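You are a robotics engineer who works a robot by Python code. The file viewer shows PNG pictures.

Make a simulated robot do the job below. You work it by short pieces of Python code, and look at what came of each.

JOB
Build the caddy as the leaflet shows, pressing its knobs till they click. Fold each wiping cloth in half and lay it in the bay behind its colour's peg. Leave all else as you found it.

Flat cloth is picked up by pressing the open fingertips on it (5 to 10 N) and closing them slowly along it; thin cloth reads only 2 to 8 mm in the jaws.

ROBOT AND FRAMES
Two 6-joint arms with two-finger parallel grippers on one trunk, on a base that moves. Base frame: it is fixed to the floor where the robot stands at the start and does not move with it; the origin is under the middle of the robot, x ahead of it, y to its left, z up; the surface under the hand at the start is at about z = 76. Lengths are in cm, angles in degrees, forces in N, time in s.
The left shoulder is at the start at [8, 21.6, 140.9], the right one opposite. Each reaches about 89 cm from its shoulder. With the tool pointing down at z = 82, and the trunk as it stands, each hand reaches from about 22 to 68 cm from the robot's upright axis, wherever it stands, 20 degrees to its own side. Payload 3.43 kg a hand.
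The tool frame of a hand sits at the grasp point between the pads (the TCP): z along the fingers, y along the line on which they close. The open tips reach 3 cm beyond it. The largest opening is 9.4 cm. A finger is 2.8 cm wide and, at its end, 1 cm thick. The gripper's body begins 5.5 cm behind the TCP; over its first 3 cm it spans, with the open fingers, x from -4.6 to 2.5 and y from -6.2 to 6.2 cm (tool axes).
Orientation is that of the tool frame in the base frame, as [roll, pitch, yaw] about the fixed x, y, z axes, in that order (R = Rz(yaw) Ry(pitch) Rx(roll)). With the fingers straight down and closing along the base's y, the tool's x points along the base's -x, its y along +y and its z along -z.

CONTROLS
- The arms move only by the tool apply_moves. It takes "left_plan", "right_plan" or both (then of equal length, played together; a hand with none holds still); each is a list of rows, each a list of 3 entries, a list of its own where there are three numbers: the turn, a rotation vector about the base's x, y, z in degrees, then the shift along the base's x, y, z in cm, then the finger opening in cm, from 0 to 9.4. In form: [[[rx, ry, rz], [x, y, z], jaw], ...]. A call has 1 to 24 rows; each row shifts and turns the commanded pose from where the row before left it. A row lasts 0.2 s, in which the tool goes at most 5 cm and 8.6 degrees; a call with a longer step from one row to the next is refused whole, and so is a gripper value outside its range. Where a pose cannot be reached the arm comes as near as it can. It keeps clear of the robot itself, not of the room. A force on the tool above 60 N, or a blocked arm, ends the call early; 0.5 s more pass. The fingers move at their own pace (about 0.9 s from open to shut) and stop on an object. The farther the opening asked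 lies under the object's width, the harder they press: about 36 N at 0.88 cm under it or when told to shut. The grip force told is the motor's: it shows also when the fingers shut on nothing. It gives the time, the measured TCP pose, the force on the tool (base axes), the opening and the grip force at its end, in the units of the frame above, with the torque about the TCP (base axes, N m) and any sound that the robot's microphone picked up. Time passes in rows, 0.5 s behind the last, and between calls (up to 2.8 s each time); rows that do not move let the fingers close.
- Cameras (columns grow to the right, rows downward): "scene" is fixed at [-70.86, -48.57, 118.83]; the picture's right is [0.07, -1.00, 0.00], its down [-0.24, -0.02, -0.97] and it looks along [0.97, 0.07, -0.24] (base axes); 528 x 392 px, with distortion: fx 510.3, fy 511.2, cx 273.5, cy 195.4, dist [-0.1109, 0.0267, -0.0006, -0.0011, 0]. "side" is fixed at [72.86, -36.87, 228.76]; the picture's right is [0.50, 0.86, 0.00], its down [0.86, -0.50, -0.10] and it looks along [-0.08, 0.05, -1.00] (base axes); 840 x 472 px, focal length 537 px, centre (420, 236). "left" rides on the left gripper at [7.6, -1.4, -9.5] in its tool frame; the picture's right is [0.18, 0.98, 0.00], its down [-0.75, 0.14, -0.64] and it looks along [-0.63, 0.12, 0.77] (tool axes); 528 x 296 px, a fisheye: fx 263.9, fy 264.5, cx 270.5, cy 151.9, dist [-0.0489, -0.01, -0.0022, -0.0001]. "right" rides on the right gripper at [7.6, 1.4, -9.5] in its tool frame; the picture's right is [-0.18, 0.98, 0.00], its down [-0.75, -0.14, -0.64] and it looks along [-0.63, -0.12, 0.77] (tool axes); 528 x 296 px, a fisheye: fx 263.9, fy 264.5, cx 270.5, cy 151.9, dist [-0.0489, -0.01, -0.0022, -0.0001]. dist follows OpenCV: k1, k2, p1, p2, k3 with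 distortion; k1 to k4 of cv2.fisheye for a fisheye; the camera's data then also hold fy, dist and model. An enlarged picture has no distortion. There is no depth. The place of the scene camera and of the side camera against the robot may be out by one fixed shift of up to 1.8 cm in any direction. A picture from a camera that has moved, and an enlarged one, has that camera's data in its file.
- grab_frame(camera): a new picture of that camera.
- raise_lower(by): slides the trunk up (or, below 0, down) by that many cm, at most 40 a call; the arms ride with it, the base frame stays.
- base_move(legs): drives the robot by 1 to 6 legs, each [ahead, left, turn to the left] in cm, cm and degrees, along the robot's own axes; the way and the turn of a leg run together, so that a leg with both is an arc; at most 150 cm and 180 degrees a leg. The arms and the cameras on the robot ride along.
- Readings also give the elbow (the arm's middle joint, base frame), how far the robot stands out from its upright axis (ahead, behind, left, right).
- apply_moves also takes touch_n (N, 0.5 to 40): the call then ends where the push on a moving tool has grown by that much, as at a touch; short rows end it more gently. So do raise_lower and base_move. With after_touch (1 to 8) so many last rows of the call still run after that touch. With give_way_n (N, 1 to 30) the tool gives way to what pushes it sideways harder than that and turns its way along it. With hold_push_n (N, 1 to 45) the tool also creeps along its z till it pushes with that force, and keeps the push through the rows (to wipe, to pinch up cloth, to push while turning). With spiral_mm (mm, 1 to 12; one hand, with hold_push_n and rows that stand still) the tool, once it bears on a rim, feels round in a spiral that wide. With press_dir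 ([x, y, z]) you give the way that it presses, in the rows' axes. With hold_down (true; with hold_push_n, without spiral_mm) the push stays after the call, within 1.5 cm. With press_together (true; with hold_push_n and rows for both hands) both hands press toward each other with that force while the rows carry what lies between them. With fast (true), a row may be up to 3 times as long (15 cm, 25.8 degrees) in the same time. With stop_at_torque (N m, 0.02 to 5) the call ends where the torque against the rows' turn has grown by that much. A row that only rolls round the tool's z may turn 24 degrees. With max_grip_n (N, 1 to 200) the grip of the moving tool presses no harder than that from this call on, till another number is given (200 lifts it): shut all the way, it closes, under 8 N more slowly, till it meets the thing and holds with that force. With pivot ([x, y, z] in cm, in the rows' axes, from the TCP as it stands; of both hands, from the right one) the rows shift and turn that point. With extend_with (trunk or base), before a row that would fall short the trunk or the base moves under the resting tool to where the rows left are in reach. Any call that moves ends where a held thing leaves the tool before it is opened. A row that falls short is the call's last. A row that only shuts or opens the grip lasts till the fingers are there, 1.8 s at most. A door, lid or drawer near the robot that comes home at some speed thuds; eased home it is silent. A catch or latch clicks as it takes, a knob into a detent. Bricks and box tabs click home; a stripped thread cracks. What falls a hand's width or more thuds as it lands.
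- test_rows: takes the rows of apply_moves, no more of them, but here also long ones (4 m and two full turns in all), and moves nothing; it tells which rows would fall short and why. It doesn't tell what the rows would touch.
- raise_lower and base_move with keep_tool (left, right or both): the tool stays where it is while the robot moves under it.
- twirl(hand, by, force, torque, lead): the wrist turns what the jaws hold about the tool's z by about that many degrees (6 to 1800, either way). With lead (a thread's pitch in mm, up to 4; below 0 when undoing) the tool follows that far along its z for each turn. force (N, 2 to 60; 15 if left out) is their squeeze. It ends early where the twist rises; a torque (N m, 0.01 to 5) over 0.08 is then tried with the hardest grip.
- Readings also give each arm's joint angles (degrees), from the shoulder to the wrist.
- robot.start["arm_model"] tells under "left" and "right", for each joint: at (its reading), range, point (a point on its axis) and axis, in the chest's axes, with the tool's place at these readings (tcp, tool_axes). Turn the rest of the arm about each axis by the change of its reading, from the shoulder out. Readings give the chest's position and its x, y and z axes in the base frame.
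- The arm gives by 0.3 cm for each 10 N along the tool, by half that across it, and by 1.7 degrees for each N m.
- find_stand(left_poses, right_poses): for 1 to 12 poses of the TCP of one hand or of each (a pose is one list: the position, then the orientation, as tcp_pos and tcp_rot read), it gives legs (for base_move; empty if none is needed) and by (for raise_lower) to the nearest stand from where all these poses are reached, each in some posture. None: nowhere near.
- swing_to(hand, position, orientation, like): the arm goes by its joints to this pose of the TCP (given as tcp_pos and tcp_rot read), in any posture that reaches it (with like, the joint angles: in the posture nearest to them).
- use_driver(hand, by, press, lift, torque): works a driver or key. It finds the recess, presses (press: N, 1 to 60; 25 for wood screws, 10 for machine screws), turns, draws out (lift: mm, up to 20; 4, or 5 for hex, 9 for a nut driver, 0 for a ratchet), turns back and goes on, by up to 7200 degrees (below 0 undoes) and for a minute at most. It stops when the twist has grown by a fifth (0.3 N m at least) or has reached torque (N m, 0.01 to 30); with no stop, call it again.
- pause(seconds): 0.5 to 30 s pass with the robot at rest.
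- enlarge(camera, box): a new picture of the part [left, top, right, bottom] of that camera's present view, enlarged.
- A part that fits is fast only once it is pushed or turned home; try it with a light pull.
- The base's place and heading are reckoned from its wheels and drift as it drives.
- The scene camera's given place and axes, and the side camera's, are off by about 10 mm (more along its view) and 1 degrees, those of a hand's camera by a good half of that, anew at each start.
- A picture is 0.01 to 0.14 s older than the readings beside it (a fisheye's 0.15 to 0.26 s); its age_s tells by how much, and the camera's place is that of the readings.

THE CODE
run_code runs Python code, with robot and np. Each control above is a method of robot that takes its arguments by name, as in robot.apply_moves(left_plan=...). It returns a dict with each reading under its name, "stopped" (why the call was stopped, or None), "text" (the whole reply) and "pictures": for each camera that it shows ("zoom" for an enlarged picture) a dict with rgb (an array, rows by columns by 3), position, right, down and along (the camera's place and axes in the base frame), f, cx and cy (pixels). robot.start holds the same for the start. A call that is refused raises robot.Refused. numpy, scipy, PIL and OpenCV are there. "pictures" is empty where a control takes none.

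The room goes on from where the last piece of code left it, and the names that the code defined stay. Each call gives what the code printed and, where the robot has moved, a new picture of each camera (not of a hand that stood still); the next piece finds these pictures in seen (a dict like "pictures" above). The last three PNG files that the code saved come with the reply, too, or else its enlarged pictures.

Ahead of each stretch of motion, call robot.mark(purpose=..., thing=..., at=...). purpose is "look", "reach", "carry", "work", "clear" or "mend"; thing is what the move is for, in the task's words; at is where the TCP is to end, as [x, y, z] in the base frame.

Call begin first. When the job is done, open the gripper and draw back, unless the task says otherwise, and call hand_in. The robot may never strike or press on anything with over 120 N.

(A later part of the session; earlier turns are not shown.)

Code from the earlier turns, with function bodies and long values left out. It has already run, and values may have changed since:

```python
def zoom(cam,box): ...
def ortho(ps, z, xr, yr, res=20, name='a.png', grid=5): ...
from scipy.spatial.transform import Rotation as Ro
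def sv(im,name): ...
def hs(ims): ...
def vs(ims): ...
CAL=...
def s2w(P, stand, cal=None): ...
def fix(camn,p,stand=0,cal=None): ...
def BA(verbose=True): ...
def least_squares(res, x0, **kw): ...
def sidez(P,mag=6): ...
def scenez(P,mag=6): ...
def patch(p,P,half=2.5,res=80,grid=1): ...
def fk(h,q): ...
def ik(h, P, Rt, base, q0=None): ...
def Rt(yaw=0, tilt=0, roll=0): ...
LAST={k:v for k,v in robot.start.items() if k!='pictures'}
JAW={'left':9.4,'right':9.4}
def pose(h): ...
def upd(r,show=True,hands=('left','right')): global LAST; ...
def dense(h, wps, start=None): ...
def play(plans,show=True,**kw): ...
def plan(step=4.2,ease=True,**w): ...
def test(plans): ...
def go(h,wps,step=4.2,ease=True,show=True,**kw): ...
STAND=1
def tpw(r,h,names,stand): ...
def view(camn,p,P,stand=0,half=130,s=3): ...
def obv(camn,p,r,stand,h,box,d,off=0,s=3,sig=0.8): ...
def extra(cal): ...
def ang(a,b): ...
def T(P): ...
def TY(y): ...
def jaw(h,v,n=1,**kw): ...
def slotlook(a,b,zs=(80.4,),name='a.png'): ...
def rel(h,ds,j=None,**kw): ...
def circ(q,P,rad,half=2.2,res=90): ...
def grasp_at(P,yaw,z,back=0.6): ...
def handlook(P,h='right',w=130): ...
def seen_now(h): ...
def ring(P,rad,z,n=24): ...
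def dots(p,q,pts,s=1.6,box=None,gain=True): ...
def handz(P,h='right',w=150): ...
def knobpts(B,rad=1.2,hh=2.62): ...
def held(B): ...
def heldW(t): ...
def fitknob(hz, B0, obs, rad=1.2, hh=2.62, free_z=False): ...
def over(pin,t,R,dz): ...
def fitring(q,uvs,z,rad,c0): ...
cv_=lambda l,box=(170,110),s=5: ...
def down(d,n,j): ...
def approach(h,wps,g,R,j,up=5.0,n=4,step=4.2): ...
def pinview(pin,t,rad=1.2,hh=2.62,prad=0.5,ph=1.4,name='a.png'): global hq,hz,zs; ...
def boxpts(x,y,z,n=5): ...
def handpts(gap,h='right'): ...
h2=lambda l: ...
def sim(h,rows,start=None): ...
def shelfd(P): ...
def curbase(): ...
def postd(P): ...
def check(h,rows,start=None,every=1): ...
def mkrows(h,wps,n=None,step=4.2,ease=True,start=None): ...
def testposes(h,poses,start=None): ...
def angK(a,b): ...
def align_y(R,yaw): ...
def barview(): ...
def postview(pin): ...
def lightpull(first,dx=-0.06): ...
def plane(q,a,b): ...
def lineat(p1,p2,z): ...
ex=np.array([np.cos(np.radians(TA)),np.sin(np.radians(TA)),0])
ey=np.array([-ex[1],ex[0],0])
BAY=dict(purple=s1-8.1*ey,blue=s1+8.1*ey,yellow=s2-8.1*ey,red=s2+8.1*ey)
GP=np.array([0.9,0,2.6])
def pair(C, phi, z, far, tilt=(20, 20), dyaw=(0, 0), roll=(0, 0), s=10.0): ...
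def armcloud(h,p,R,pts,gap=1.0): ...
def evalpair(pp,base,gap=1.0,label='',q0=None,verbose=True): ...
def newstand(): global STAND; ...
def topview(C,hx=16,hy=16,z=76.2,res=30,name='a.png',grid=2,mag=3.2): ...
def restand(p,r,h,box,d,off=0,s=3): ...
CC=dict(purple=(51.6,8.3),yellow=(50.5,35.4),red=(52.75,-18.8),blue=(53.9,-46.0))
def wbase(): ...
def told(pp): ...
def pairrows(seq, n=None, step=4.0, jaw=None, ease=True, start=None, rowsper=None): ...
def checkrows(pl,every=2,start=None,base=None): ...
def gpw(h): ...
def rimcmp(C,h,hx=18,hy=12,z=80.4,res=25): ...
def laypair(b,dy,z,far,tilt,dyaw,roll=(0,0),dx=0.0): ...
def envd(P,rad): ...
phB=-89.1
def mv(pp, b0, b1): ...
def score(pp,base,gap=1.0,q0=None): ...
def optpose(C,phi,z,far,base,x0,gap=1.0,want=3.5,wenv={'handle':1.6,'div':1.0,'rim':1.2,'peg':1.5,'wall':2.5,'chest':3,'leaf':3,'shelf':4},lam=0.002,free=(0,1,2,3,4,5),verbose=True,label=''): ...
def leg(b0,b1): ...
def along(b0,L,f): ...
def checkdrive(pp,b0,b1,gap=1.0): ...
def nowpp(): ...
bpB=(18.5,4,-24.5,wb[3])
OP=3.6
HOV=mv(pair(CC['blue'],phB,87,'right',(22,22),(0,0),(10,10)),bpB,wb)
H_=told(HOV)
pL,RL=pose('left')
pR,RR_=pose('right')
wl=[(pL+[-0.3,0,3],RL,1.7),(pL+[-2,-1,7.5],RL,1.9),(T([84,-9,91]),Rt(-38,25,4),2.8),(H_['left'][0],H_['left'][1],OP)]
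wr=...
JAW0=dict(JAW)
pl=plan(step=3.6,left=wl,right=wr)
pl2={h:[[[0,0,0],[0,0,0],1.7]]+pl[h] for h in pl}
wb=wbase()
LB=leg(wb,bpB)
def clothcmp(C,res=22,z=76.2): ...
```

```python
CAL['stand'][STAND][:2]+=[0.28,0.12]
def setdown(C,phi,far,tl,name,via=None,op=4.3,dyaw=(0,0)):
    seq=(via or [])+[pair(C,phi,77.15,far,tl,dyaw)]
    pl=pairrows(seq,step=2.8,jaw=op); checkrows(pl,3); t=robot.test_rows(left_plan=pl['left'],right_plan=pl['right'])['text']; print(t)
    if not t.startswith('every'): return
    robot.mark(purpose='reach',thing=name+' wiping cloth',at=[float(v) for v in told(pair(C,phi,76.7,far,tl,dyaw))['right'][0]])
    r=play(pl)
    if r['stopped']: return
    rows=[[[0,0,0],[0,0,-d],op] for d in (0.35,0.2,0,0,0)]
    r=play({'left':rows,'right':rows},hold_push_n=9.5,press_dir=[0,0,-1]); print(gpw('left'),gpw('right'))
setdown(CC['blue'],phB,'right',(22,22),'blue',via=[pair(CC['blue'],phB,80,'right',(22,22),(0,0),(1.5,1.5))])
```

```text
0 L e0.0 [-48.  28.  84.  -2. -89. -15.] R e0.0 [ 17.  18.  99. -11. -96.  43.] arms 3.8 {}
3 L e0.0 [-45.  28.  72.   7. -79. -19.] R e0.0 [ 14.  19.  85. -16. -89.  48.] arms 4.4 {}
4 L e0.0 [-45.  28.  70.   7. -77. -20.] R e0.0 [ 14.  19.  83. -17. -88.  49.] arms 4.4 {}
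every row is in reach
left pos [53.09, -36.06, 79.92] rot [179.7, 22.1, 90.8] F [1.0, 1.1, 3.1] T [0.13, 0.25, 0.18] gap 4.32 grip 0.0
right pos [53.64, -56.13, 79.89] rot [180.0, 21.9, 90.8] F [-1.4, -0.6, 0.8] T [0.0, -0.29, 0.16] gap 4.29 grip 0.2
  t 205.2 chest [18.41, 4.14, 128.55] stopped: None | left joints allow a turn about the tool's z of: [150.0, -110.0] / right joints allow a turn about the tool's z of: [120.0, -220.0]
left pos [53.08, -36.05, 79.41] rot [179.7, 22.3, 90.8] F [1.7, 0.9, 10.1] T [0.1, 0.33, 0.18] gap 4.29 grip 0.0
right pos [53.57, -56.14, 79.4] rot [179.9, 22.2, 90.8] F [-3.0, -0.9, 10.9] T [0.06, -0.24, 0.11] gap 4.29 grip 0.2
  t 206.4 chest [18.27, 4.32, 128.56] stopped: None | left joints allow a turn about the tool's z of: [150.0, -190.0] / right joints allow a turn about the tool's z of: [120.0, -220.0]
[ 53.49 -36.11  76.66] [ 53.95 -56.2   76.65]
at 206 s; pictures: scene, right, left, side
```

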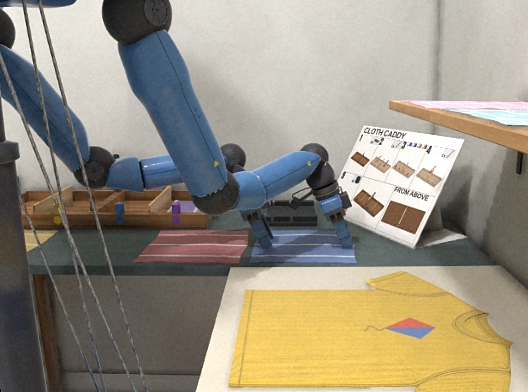

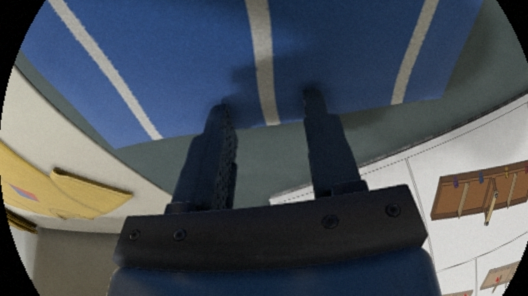

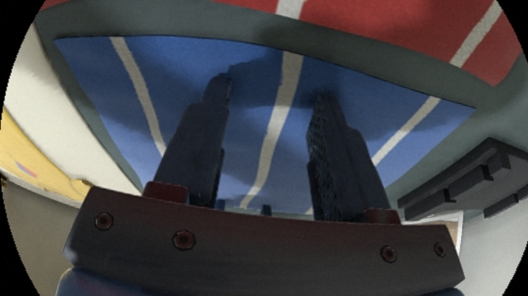

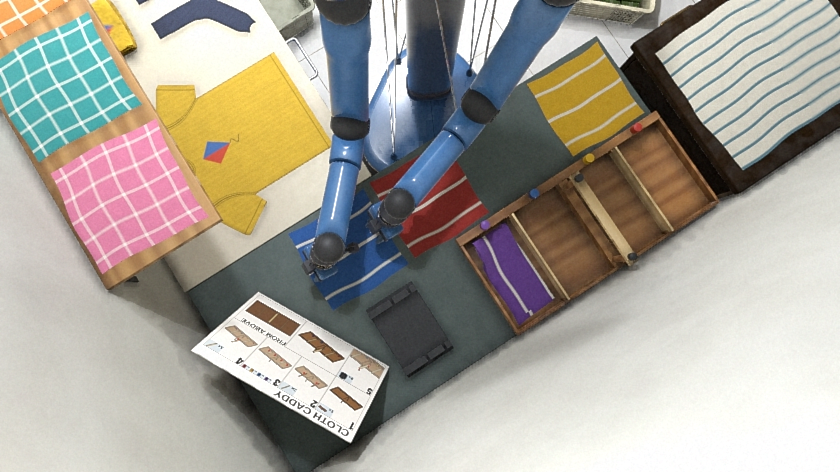

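```python
def pinch(name,C):
    robot.mark(purpose='work',thing=name+' wiping cloth',at=[float(v) for v in pose('right')[0]])
    rows=[[[0,0,0],[0,0,0],j] for j in (3.8,3.2,2.6,2.0,1.4,0.0)]
    r=play({'left':rows,'right':rows},hold_push_n=10,press_dir=[0,0,-1]); print(gpw('left'),gpw('right'))
    sv(hs(clothcmp(C)),'a.png')
pinch('blue',CC['blue']); sv(scenez([54,-46,78],4)['rgb'],'b.png')
```

```text
left pos [53.1, -36.11, 79.41] rot [179.9, 22.1, 90.7] F [-0.1, 1.3, 8.9] T [-0.14, 0.17, 0.13] gap 0.19 grip 36.0
right pos [53.62, -56.02, 79.4] rot [179.4, 22.0, 90.8] F [0.2, 2.6, 10.1] T [0.24, -0.28, 0.06] gap 0.46 grip 5.1
  t 214.4 chest [18.3, 4.34, 128.55] stopped: None | left joints allow a turn about the tool's z of: [150.0, -190.0] / right joints allow a turn about the tool's z of: [120.0, -220.0]
[ 53.5  -36.16  76.66] [ 54.03 -56.07  76.65]
at 214 s; pictures: scene, right, left, side, a.png, b.png
```

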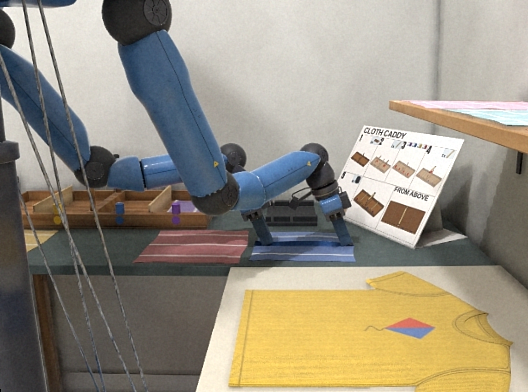

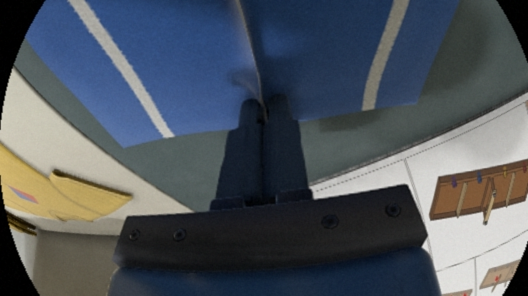

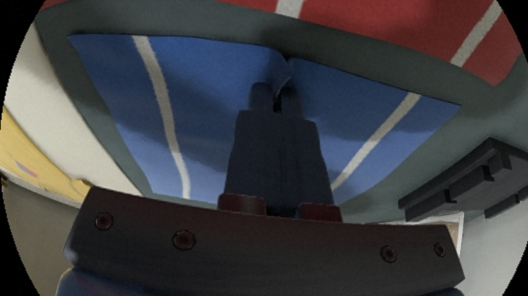

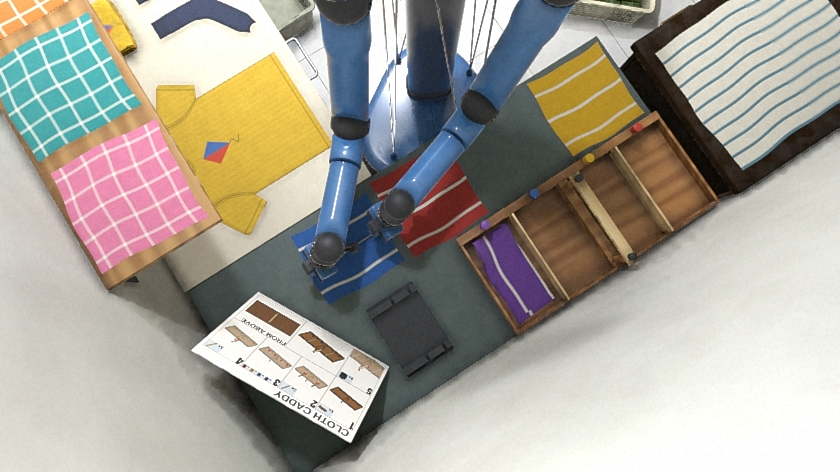

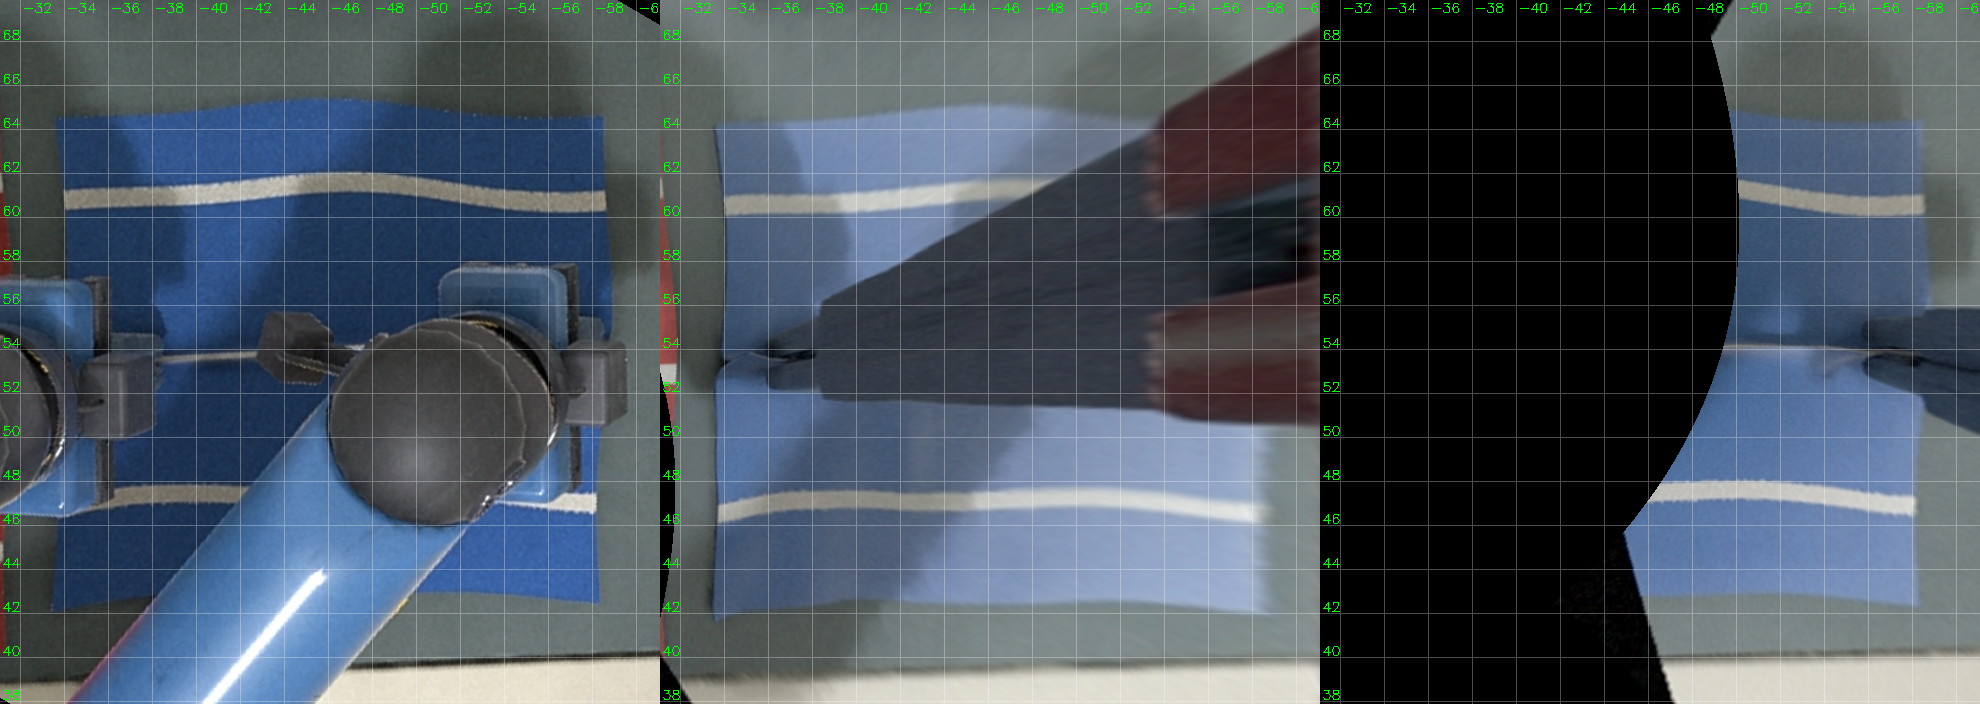

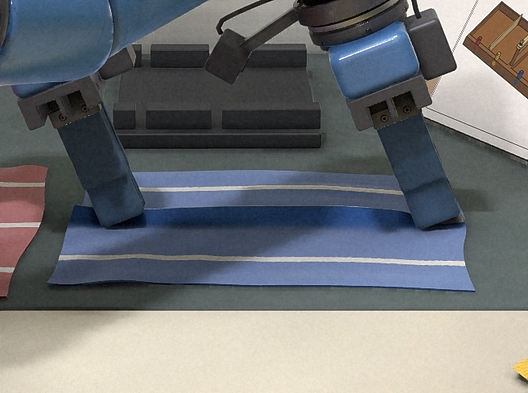

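```python
g=robot.grab_frame(camera='right'); print([k for k in g if k!='pictures']); print(g['text'][:600])
cz=wbase()[3]; blB=(24,3.2,-8,cz); b=BAY['blue']
for dy,z,x0,gp in((-4,97.3,(27,32,15,-10,8,0),.3),(-6.8,89.3,(27,27,15,-10,8,0),.3),(-1.3,86.3,(27,26,15,-10,10,4),.3),(1.7,83.4,(27,26,15,-10,14,10),.3),(4.5,79.3,(27,26,15,-10,16,14),1.7)):
    optpose((b+ey*dy-ex*0.3)[:2],2.4,z,'right',blB,x0,gap=gp,label='%.1f %.1f'%(dy,z))
```

```text
['stopped', 'text', 'taken']
taken
-4.0 97.3 [ 27.  33.  17. -11.  14.  -4.] L e0.0 [ -27.    9.  135.  -11. -112.   17.] R e0.0 [-22.  45.  74.  16. -93.  -5.] arms 3.5 {'wall': 3.6}
-6.8 89.3 [ 28.  28.  17. -11.  14.  -5.] L e0.0 [ -28.    6.  123.   -8. -102.   23.] R e0.0 [-19.  40.  69.  18. -83. -10.] arms 3.4 {'wall': 3.6}
-1.3 86.3 [ 27.  26.  15. -10.  11.   3.] L e0.0 [ -26.    2.  123.  -14. -101.   21.] R e0.0 [-26.  41.  62.  11. -76.  -2.] arms 3.5 {'handle': 4.4, 'wall': 3.7, 'peg': 4.0}
1.7 83.4 [ 27.  27.  15. -11.  15.   8.] L e0.0 [-25.  -2. 120. -18. -97.  20.] R e0.0 [-27.  42.  53.  16. -69.  -4.] arms 3.5 {'handle': 1.9, 'wall': 3.6, 'rim': 3.8, 'peg': 2.5}
4.5 79.3 [29. 22. 18. -1. 28. 16.] L e0.0 [ -25.    1.  110.  -26. -101.   31.] R e0.0 [-25.  51.  25.  37. -55. -27.] arms 3.4 {'handle': 1.3, 'wall': 3.1, 'div': 3.0, 'rim': 1.1, 'peg': 1.3}
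at 214 s; pictures: none, as the robot has not moved
```

```python
for base in [(24,3.2,-8,cz),(25.5,2.8,0,cz),(24,3.5,8,cz)]:
    print(base)
    for dy,z in((4.0,79.8),):
        for x0 in((27,26,15,-10,16,14),(20,26,15,-10,14,12)):
            pp,x=optpose((b+ey*dy-ex*0.3)[:2],2.4,z,'right',base,x0,gap=1.6,label='%.1f %.1f'%(dy,z),wenv={'handle':1.3,'div':1.0,'rim':1.1,'peg':1.3,'wall':2.5},want=3.0)
            for h in pp:
                Hh=pp[h][0]+handpts(1.6,h)@pp[h][1].T; print('    ',h,{k:round(float(v),1) for k,v in envd(Hh,np.zeros(len(Hh))).items() if v<3})
```

```text
(24, 3.2, -8, 128.55)
4.0 79.8 [25. 23. 17. -7. 19. 14.] L e0.0 [-25.  -1. 113. -24. -97.  25.] R e0.0 [-27.  50.  31.  23. -59. -12.] arms 3.0 {'handle': 1.3, 'wall': 3.1, 'div': 4.4, 'rim': 1.4, 'peg': 1.2}
     right {'handle': 1.8, 'rim': 1.4}
     left {'handle': 1.3, 'rim': 1.9, 'peg': 1.2}
4.0 79.8 [21. 23. 16. -7. 16. 14.] L e0.0 [-25.  -1. 113. -24. -97.  25.] R e0.0 [-29.  54.  25.  18. -59.  -7.] arms 3.0 {'handle': 1.2, 'wall': 2.9, 'rim': 1.4, 'peg': 1.2}
     right {'handle': 1.8, 'wall': 2.9, 'rim': 1.4}
     left {'handle': 1.2, 'rim': 1.9, 'peg': 1.2}
(25.5, 2.8, 0, 128.55)
4.0 79.8 [28. 23. 17. -7. 21. 14.] L e0.0 [-33.   1. 110. -23. -97.  25.] R e0.0 [-20.  34.  60.  22. -67.  -8.] arms 3.0 {'handle': 1.2, 'wall': 3.3, 'div': 4.0, 'rim': 1.4, 'peg': 1.2}
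     right {'handle': 1.8, 'rim': 1.4}
     left {'handle': 1.2, 'rim': 1.9, 'peg': 1.2}
4.0 79.8 [21. 24. 17. -7. 20. 14.] L e0.0 [-33.   1. 111. -23. -97.  25.] R e0.0 [-20.  40.  51.  21. -72.  -6.] arms 2.9 {'handle': 1.2, 'wall': 2.5, 'div': 4.5, 'rim': 1.4, 'peg': 1.2}
     right {'handle': 1.8, 'wall': 2.5, 'rim': 1.4}
     left {'handle': 1.2, 'rim': 1.9, 'peg': 1.2}
(24, 3.5, 8, 128.55)
4.0 79.8 [30. 23. 17. -7. 22. 14.] L e0.0 [-39.   9. 102. -23. -95.  24.] R e0.0 [-10.  29.  67.  24. -69. -10.] arms 2.9 {'handle': 1.2, 'wall': 3.3, 'div': 3.8, 'rim': 1.4, 'peg': 1.2}
     right {'handle': 1.9, 'rim': 1.4}
     left {'handle': 1.2, 'rim': 1.9, 'peg': 1.2}
4.0 79.8 [22. 24. 17. -7. 23. 14.] L e0.0 [-39.   8. 102. -23. -94.  24.] R e0.0 [-10.  35.  60.  24. -75.  -9.] arms 2.9 {'handle': 1.2, 'wall': 2.5, 'div': 4.1, 'rim': 1.4, 'peg': 1.2}
     right {'handle': 1.8, 'wall': 2.5, 'rim': 1.4}
     left {'handle': 1.2, 'rim': 1.9, 'peg': 1.2}
at 214 s; pictures: none, as the robot has not moved
```

```python
blB=(25,3.0,-3,cz); wb=wbase()
CARw,xc=optpose((b+ey*-3.8-ex*0.3)[:2],2.4,97.4,'right',blB,(27,33,16,-10,12,-3),gap=0.3,label='carry')
CAR=mv(CARw,blB,wb)
def gmid(pp): return np.mean([p+R@GP for p,R in pp.values()],0)
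cE=gmid(CAR); phE=2.4+wb[2]-blB[2]; c0=(gpw('left')+gpw('right'))/2; d_=gpw('right')-gpw('left'); ph0=np.degrees(np.arctan2(d_[1],d_[0])); s0=np.linalg.norm(d_)/2; print(cE,phE,c0,ph0,s0)
seq=[pair(c0,ph0,83,'right',(22,22),(0,0),(5,5))]
for f,z,x0 in((0.06,90,(22,23,1,0,12,10)),(0.36,95.8,(24,27,6,-3,15,8)),(0.7,97.4,(26,31,12,-7,13,2))):
    pp,x=optpose((c0+(cE-c0)*f)[:2],ph0+(phE-ph0)*f,z,'right',wb,x0,gap=0.3,label='f%.2f'%f); seq.append(pp)
seq.append(CAR)
pl=pairrows(seq,step=3.4,jaw=0.0); print(len(pl['left'])); checkrows(pl,3)
def span(pl):
    S={h:sim(h,pl[h]) for h in pl}
    return [round(float(np.linalg.norm((S['left'][i][0]+S['left'][i][1]@GP)-(S['right'][i][0]+S['right'][i][1]@GP))),2) for i in range(len(pl['left']))]
print(span(pl)); print(robot.test_rows(left_plan=pl['left'],right_plan=pl['right'])['text']); checkdrive(CAR,wb,blB,0.3)
```

```text
carry [ 27.  34.  17. -11.  14.  -5.] L e0.0 [ -31.   11.  133.  -10. -111.   18.] R e0.0 [-17.  41.  82.  17. -97.  -3.] arms 3.5 {'wall': 3.6}
[ 71.58 -17.11  97.4 ] -19.68128027765897 [ 53.77 -46.12  76.66] -88.50178191210581 9.95611452588066
f0.06 [22. 23.  1.  0. 12. 10.] L e0.0 [-49.  28.  93.  -6. -96. -11.] R e0.0 [  16.   20.  105.   -5. -101.   38.] arms 3.5 {}
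f0.36 [24. 27.  6. -3. 15.  8.] L e0.0 [ -46.   22.  113.  -10. -109.    0.] R e0.0 [   5.   25.  108.    3. -106.   26.] arms 3.7 {}
f0.70 [26. 32. 12. -7. 14.  1.] L e0.0 [ -39.   15.  127.  -11. -112.   10.] R e0.0 [  -8.   32.   99.    9. -103.   12.] arms 3.5 {}
20
0 L e0.0 [-45.  28.  73.   6. -79. -19.] R e0.0 [ 14.  19.  86. -15. -89.  47.] arms 4.4 {}
3 L e0.0 [-48.  28.  89.  -4. -94. -12.] R e0.0 [  16.   20.  103.   -8. -100.   39.] arms 3.6 {}
6 L e0.0 [ -48.   26.  104.   -8. -104.   -5.] R e0.0 [  11.   23.  109.   -1. -105.   31.] arms 3.6 {}
9 L e0.0 [ -45.   22.  115.  -10. -110.    2.] R e0.0 [   4.   26.  108.    4. -106.   24.] arms 3.7 {}
12 L e0.0 [ -41.   18.  124.  -11. -112.    7.] R e0.0 [  -4.   30.  103.    8. -104.   16.] arms 3.6 {}
15 L e0.0 [ -37.   14.  129.  -11. -112.   13.] R e0.0 [ -11.   34.   95.   12. -101.    7.] arms 3.5 {}
18 L e0.0 [ -32.   11.  133.  -10. -111.   17.] R e0.0 [-17.  40.  84.  16. -98.  -2.] arms 3.5 {}
19 L e0.0 [ -31.   11.  133.  -10. -111.   18.] R e0.0 [-17.  41.  82.  17. -97.  -3.] arms 3.5 {}
[19.95, 19.99, 20.0, 20.0, 19.98, 19.94, 19.92, 19.95, 19.99, 19.99, 19.97, 19.96, 19.97, 19.99, 20.0, 20.0, 19.99, 19.99, 19.99, 20.0]
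every row is in reach
drive [ 18.7   4.5 -25.1] L e0.0 [ -31.   11.  133.  -10. -111.   18.] R e0.0 [-17.  41.  82.  17. -97.  -3.] arms 3.5 {}
drive [ 20.2   3.9 -19.6] L e0.0 [ -31.   11.  133.  -10. -111.   18.] R e0.0 [-17.  41.  82.  17. -97.  -3.] arms 3.5 {}
drive [ 21.8   3.4 -14. ] L e0.0 [ -31.   11.  133.  -10. -111.   18.] R e0.0 [-17.  41.  82.  17. -97.  -3.] arms 3.5 {}
drive [23.4  3.1 -8.5] L e0.0 [ -31.   11.  133.  -10. -111.   18.] R e0.0 [-17.  41.  82.  17. -97.  -3.] arms 3.5 {}
drive [25.  3. -3.] L e0.0 [ -31.   11.  133.  -10. -111.   18.] R e0.0 [-17.  41.  82.  17. -97.  -3.] arms 3.5 {'wall': 3.6}
at 214 s; pictures: scene, side
```

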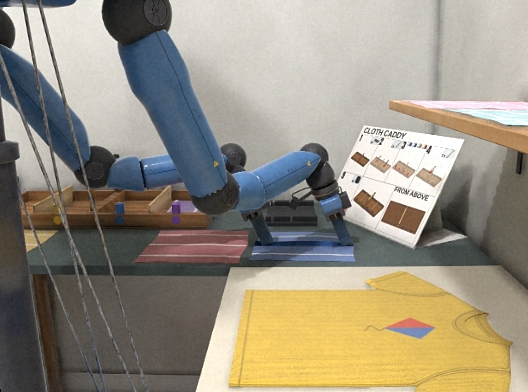

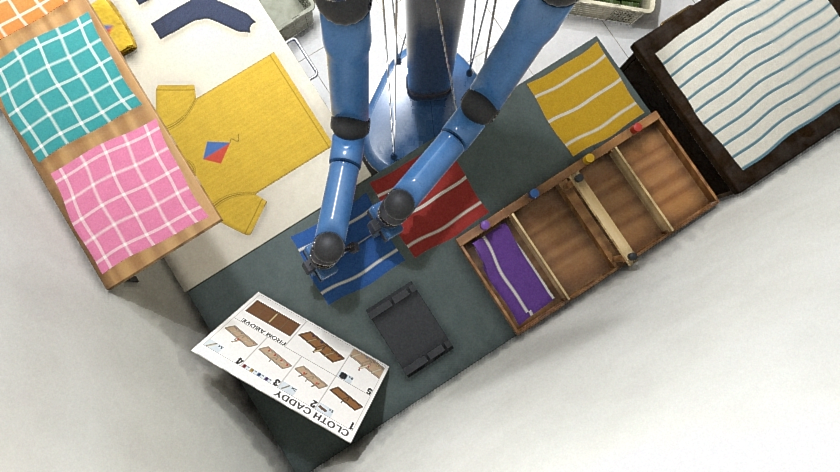

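```python
r=upd(robot.pause(seconds=0.5))
if min(LAST['left_finger_force'],LAST['right_finger_force'])>25 and min(LAST['left_finger_gap'],LAST['right_finger_gap'])>0.12:
    robot.mark(purpose='carry',thing='blue wiping cloth',at=[float(v) for v in told(CARw)['right'][0]])
    r=play(pl); print(gpw('left'),gpw('right')); sv(scenez([70,-17,90],3)['rgb'],'b.png'); sv(zoom('left',[190,0,350,120])['rgb'],'a.png')
```

```text
left pos [53.1, -36.11, 79.4] rot [179.9, 22.1, 90.8] F [0.1, 1.4, 9.3] T [-0.14, 0.18, 0.13] gap 0.19 grip 36.4
right pos [53.62, -56.02, 79.4] rot [179.5, 22.0, 90.8] F [0.4, 2.3, 9.7] T [0.24, -0.28, 0.05] gap 0.46 grip 4.9
  t 214.9 chest [18.31, 4.34, 128.55] stopped: None |
at 215 s; pictures: scene, side
```

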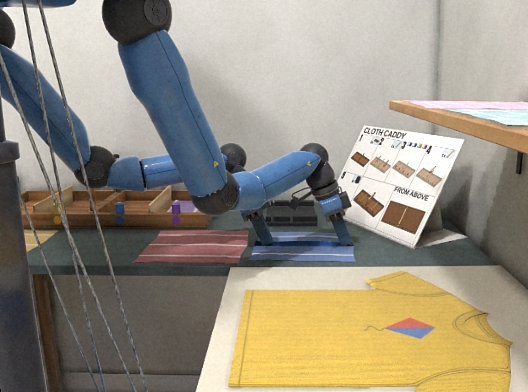

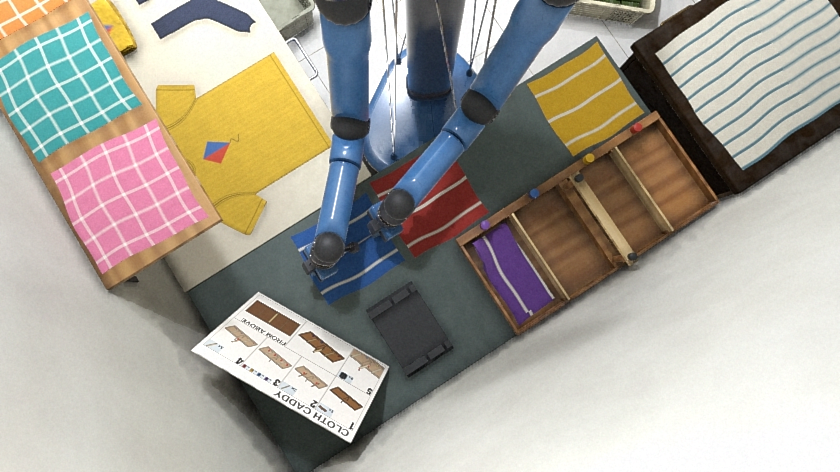

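```python
z=zoom('right',[205,50,325,170]); sv(np.clip(255*(z['rgb']/255.)**0.6,0,255).astype(np.uint8),'a.png')
z=zoom('left',[215,30,335,150]); sv(np.clip(255*(z['rgb']/255.)**0.6,0,255).astype(np.uint8),'b.png'); print(r['text'])
```

```text
clock: 214.9
left_tcp_pos: [53.1, -36.11, 79.4]
left_tcp_rot: [179.9, 22.1, 90.8]
left_ft_force: [0.1, 1.4, 9.3]
left_mean force: [-0.08, 1.33, 9.24]
left_torque: [-0.14, 0.18, 0.13]
left_finger_gap: 0.19
left_finger_force: 36.4
left_joint angles: [-44.5, 27.8, 0.0, 69.1, 7.4, -76.1, -20.2]
left_elbow: [41.8, 1.4, 98.2]
right_tcp_pos: [53.62, -56.02, 79.4]
right_tcp_rot: [179.5, 22.0, 90.8]
right_ft_force: [0.4, 2.3, 9.7]
right_mean force: [0.27, 2.34, 9.84]
right_torque: [0.24, -0.28, 0.05]
right_finger_gap: 0.46
right_finger_force: 4.9
right_joint angles: [13.9, 19.4, 0.0, 82.2, -16.3, -86.9, 49.0]
right_elbow: [28.6, -28.5, 95.6]
trunk travel left (down, up): [-61.7, 22.3]
robot x, y, heading: [18.34, 4.45, -25.1]
stands out: [62.0, 37.0, 35.0, 42.0]
chest position: [18.31, 4.34, 128.55]
chest axes: [[0.9062, -0.4229, 0.0013], [0.4229, 0.9062, -0.0011], [-0.0007, 0.0015, 1.0]]
at 215 s; pictures: a.png, b.png
```

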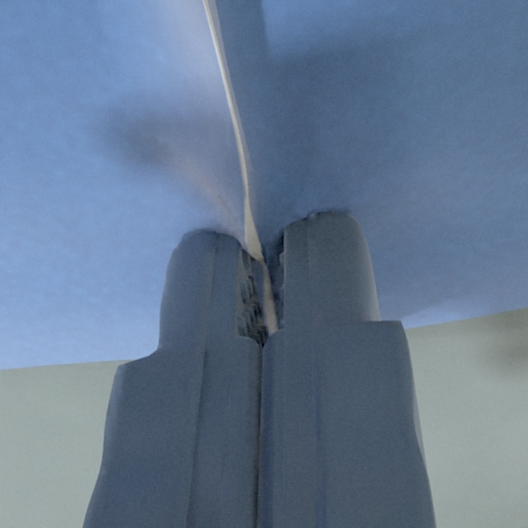

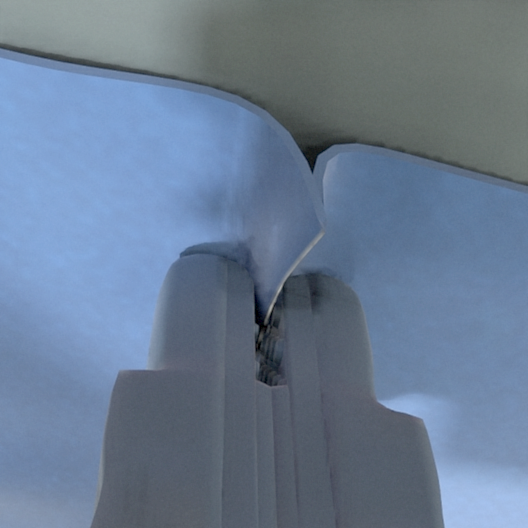

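```python
r=jaw('right',0.0,2)
if min(LAST['left_finger_force'],LAST['right_finger_force'])>25 and min(LAST['left_finger_gap'],LAST['right_finger_gap'])>0.12:
    robot.mark(purpose='carry',thing='blue wiping cloth',at=[float(v) for v in told(CARw)['right'][0]])
    r=play(pl); print(gpw('left'),gpw('right')); sv(scenez([70,-17,90],3)['rgb'],'b.png'); sv(zoom('left',[190,0,350,120])['rgb'],'a.png')
```

```text
right pos [53.62, -56.02, 79.4] rot [179.5, 22.0, 90.8] F [0.5, 2.3, 9.7] T [0.23, -0.27, 0.04] gap 0.46 grip 5.2
  t 215.4 chest [18.31, 4.34, 128.55] stopped: None | right joints allow a turn about the tool's z of: [120.0, -220.0]
at 215 s; pictures: scene, side
```

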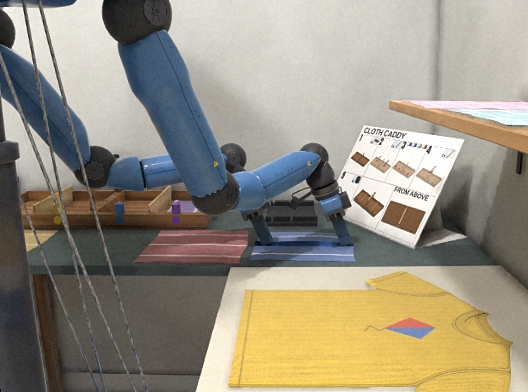

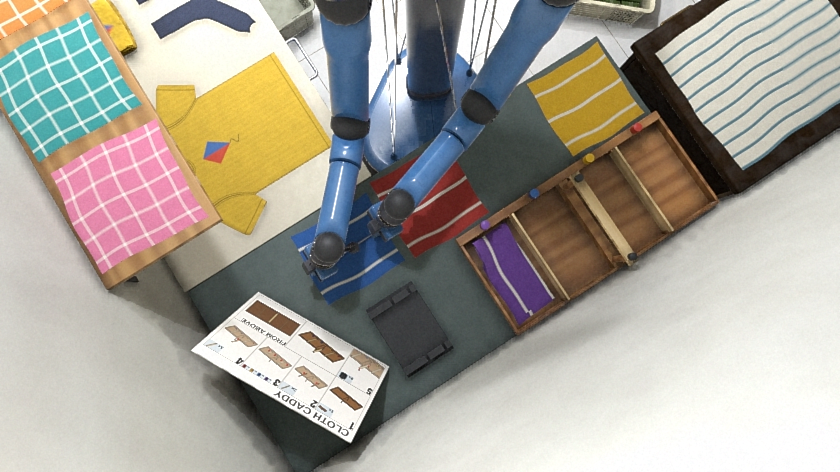

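```python
r=jaw('right',0.0,3,max_grip_n=200); print(r['text'][:900])
```

```text
right pos [53.63, -56.02, 79.4] rot [179.5, 22.0, 90.8] F [0.3, 2.3, 9.9] T [0.25, -0.26, 0.04] gap 0.46 grip 5.3
  t 216.1 chest [18.31, 4.34, 128.55] stopped: None | right joints allow a turn about the tool's z of: [120.0, -220.0]
clock: 216.1
left_tcp_pos: [53.1, -36.11, 79.4]
left_tcp_rot: [179.9, 22.1, 90.8]
left_ft_force: [-0.1, 1.4, 9.2]
left_mean force: [-0.04, 1.29, 9.23]
left_torque: [-0.14, 0.16, 0.14]
left_finger_gap: 0.19
left_finger_force: 35.7
left_joint angles: [-44.5, 27.8, 0.0, 69.1, 7.4, -76.1, -20.2]
left_elbow: [41.8, 1.4, 98.2]
right_tcp_pos: [53.63, -56.02, 79.4]
right_tcp_rot: [179.5, 22.0, 90.8]
right_ft_force: [0.3, 2.3, 9.9]
right_mean force: [0.3, 2.32, 9.8]
right_torque: [0.25, -0.26, 0.04]
right_finger_gap: 0.46
right_finger_force: 5.3
right_joint angles: [13.9, 19.4, 0.0, 82.2, -16.3, -86.9, 49.0]
right_elbow: [28.6, -28.5, 95.6]
right joints allow a turn about the tool's z of: [120.0, -220.0]
trunk travel left (down, up): [-61.7, 22.3]
robot x, y, heading: [18.34, 4.45, -25.1]
stands out: [62.0, 37.0, 35.0, 42.0]
chest position: [18.31, 4.34, 128.55]
chest axes: [[0.9062, -0.4229, 0.0
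at 216 s; pictures: scene, side
```

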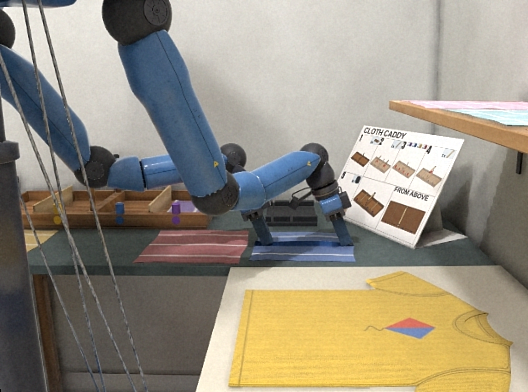

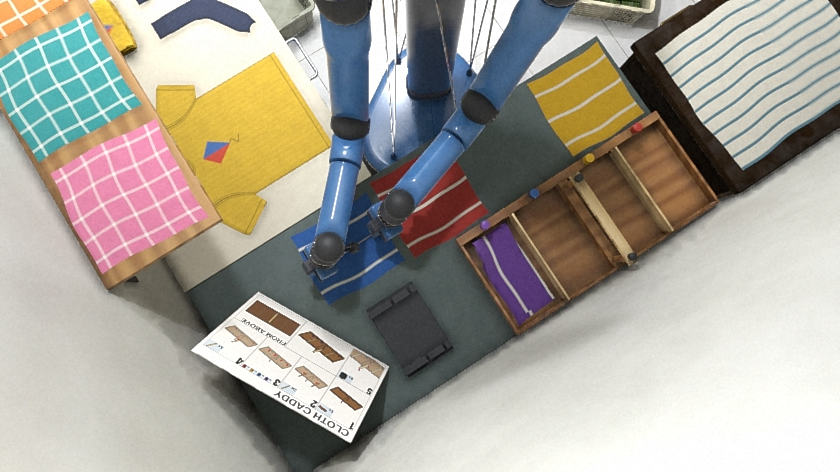

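```python
robot.mark(purpose='work',thing='blue wiping cloth',at=[float(v) for v in pose('right')[0]+[0,0,0.1]])
rows=[[[0,0,0],[0,0,d],0.0] for d in (0.25,0.2,0)]
r=play({'left':rows,'right':rows})
```

```text
left pos [53.11, -36.15, 79.43] rot [180.0, 21.9, 90.8] F [-0.1, 0.1, 2.5] T [-0.17, 0.17, 0.12] gap 0.19 grip 36.2
right pos [53.6, -56.06, 79.43] rot [-179.9, 21.7, 91.1] F [-1.9, 3.2, 4.6] T [0.12, -0.31, 0.12] gap 0.22 grip 36.1
  t 217.4 chest [18.39, 4.18, 128.55] stopped: None | left joints allow a turn about the tool's z of: [150.0, -120.0] / right joints allow a turn about the tool's z of: [120.0, -220.0]
at 218 s; pictures: scene, side
```

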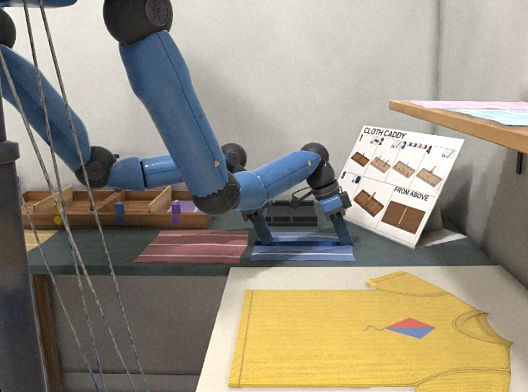

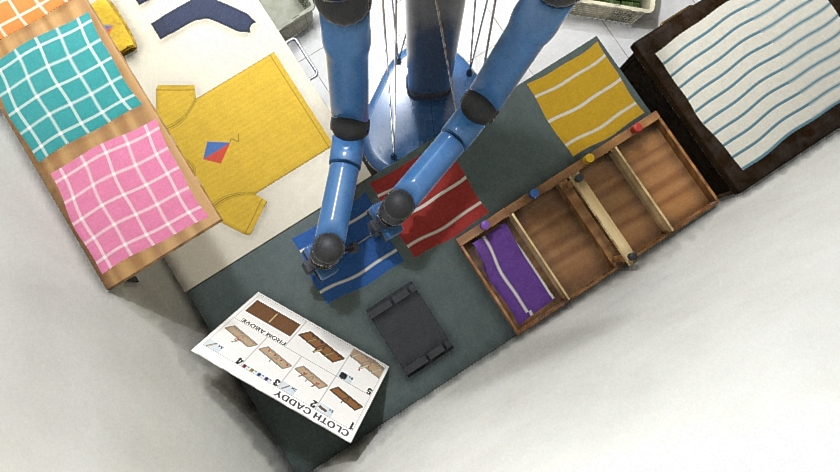

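```python
pl=pairrows(seq,step=3.4,jaw=0.0)
robot.mark(purpose='carry',thing='blue wiping cloth',at=[float(v) for v in told(CARw)['right'][0]])
r=play(pl); print(gpw('left'),gpw('right')); sv(scenez([70,-17,90],3)['rgb'],'b.png'); sv(zoom('left',[190,0,350,120])['rgb'],'a.png')
```

```text
left pos [61.33, -13.21, 100.01] rot [-175.1, 33.7, 149.9] F [2.2, 1.2, 2.0] T [-0.21, -0.02, -0.02] gap 0.19 grip 36.0
right pos [80.23, -21.13, 99.92] rot [165.3, 27.3, 177.3] F [-3.4, -0.2, 0.4] T [-0.19, -0.11, 0.15] gap 0.19 grip 36.5
  t 222.2 chest [18.42, 4.14, 128.55] stopped: None | left joints allow a turn about the tool's z of: [190.0, -150.0] / right joints allow a turn about the tool's z of: [170.0, -170.0]
[ 62.24 -13.67  97.36] [ 81.03 -20.43  97.27]
at 223 s; pictures: scene, right, left, side, b.png, a.png
```

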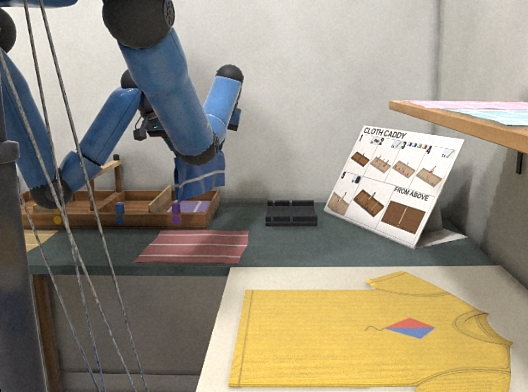

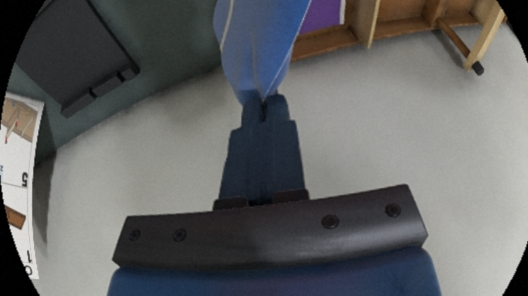

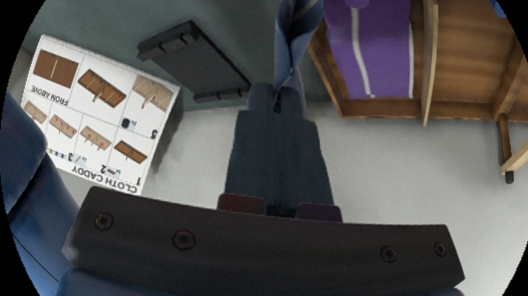

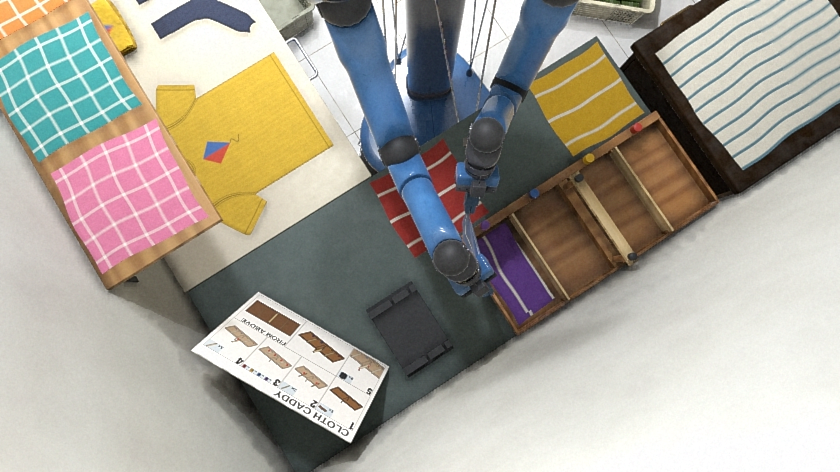

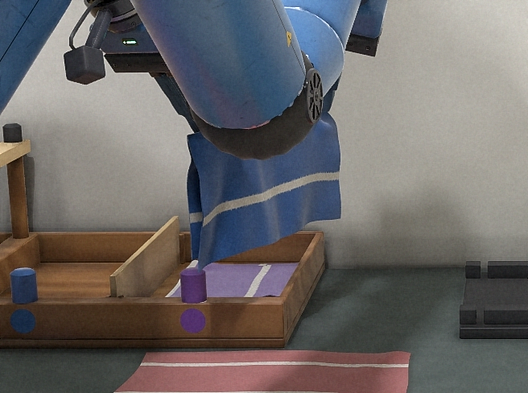

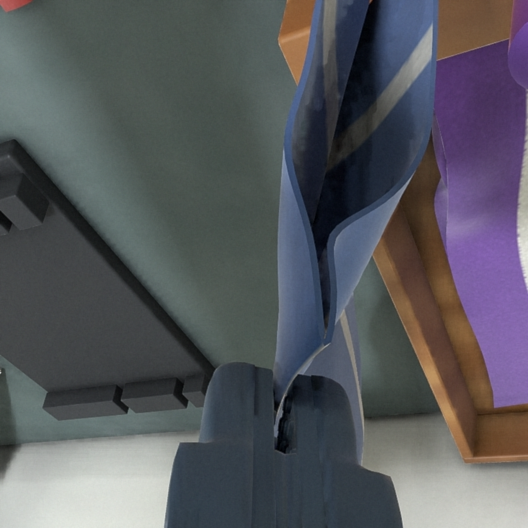

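```python
wb=wbase(); L=leg(wb,blB); print(L)
r=upd(robot.base_move(legs=[L])); newstand(); print(wbase(),gpw('left'),gpw('right'))
sv(rimcmp((84,6),'left'),'a.png'); sv(sidez([82,3,88],4)['rgb'],'c.png'); sv(scenez([80,3,88],4)['rgb'],'b.png')
```

```text
[6.2997392873782, 0.2602935124038376, 22.088895501400636]
left pos [70.95, 2.78, 99.96] rot [-175.1, 33.6, 171.7] F [1.0, 2.5, 1.5] T [-0.22, -0.03, 0.01] gap 0.19 grip 36.6
right pos [91.44, 2.42, 99.85] rot [165.3, 27.3, -160.9] F [-2.0, 0.2, 0.3] T [-0.14, 0.22, 0.2] gap 0.22 grip 35.7
  t 224.7 chest [24.68, 2.91, 128.54] stopped: None | 
(np.float64(25.122196139144872), np.float64(3.0313882929766325), np.float64(-3.1825303795504865), 128.54) [72.04  2.53 97.3 ] [92.    3.21 97.2 ]
at 226 s; pictures: scene, right, left, side, a.png, c.png, b.png
```

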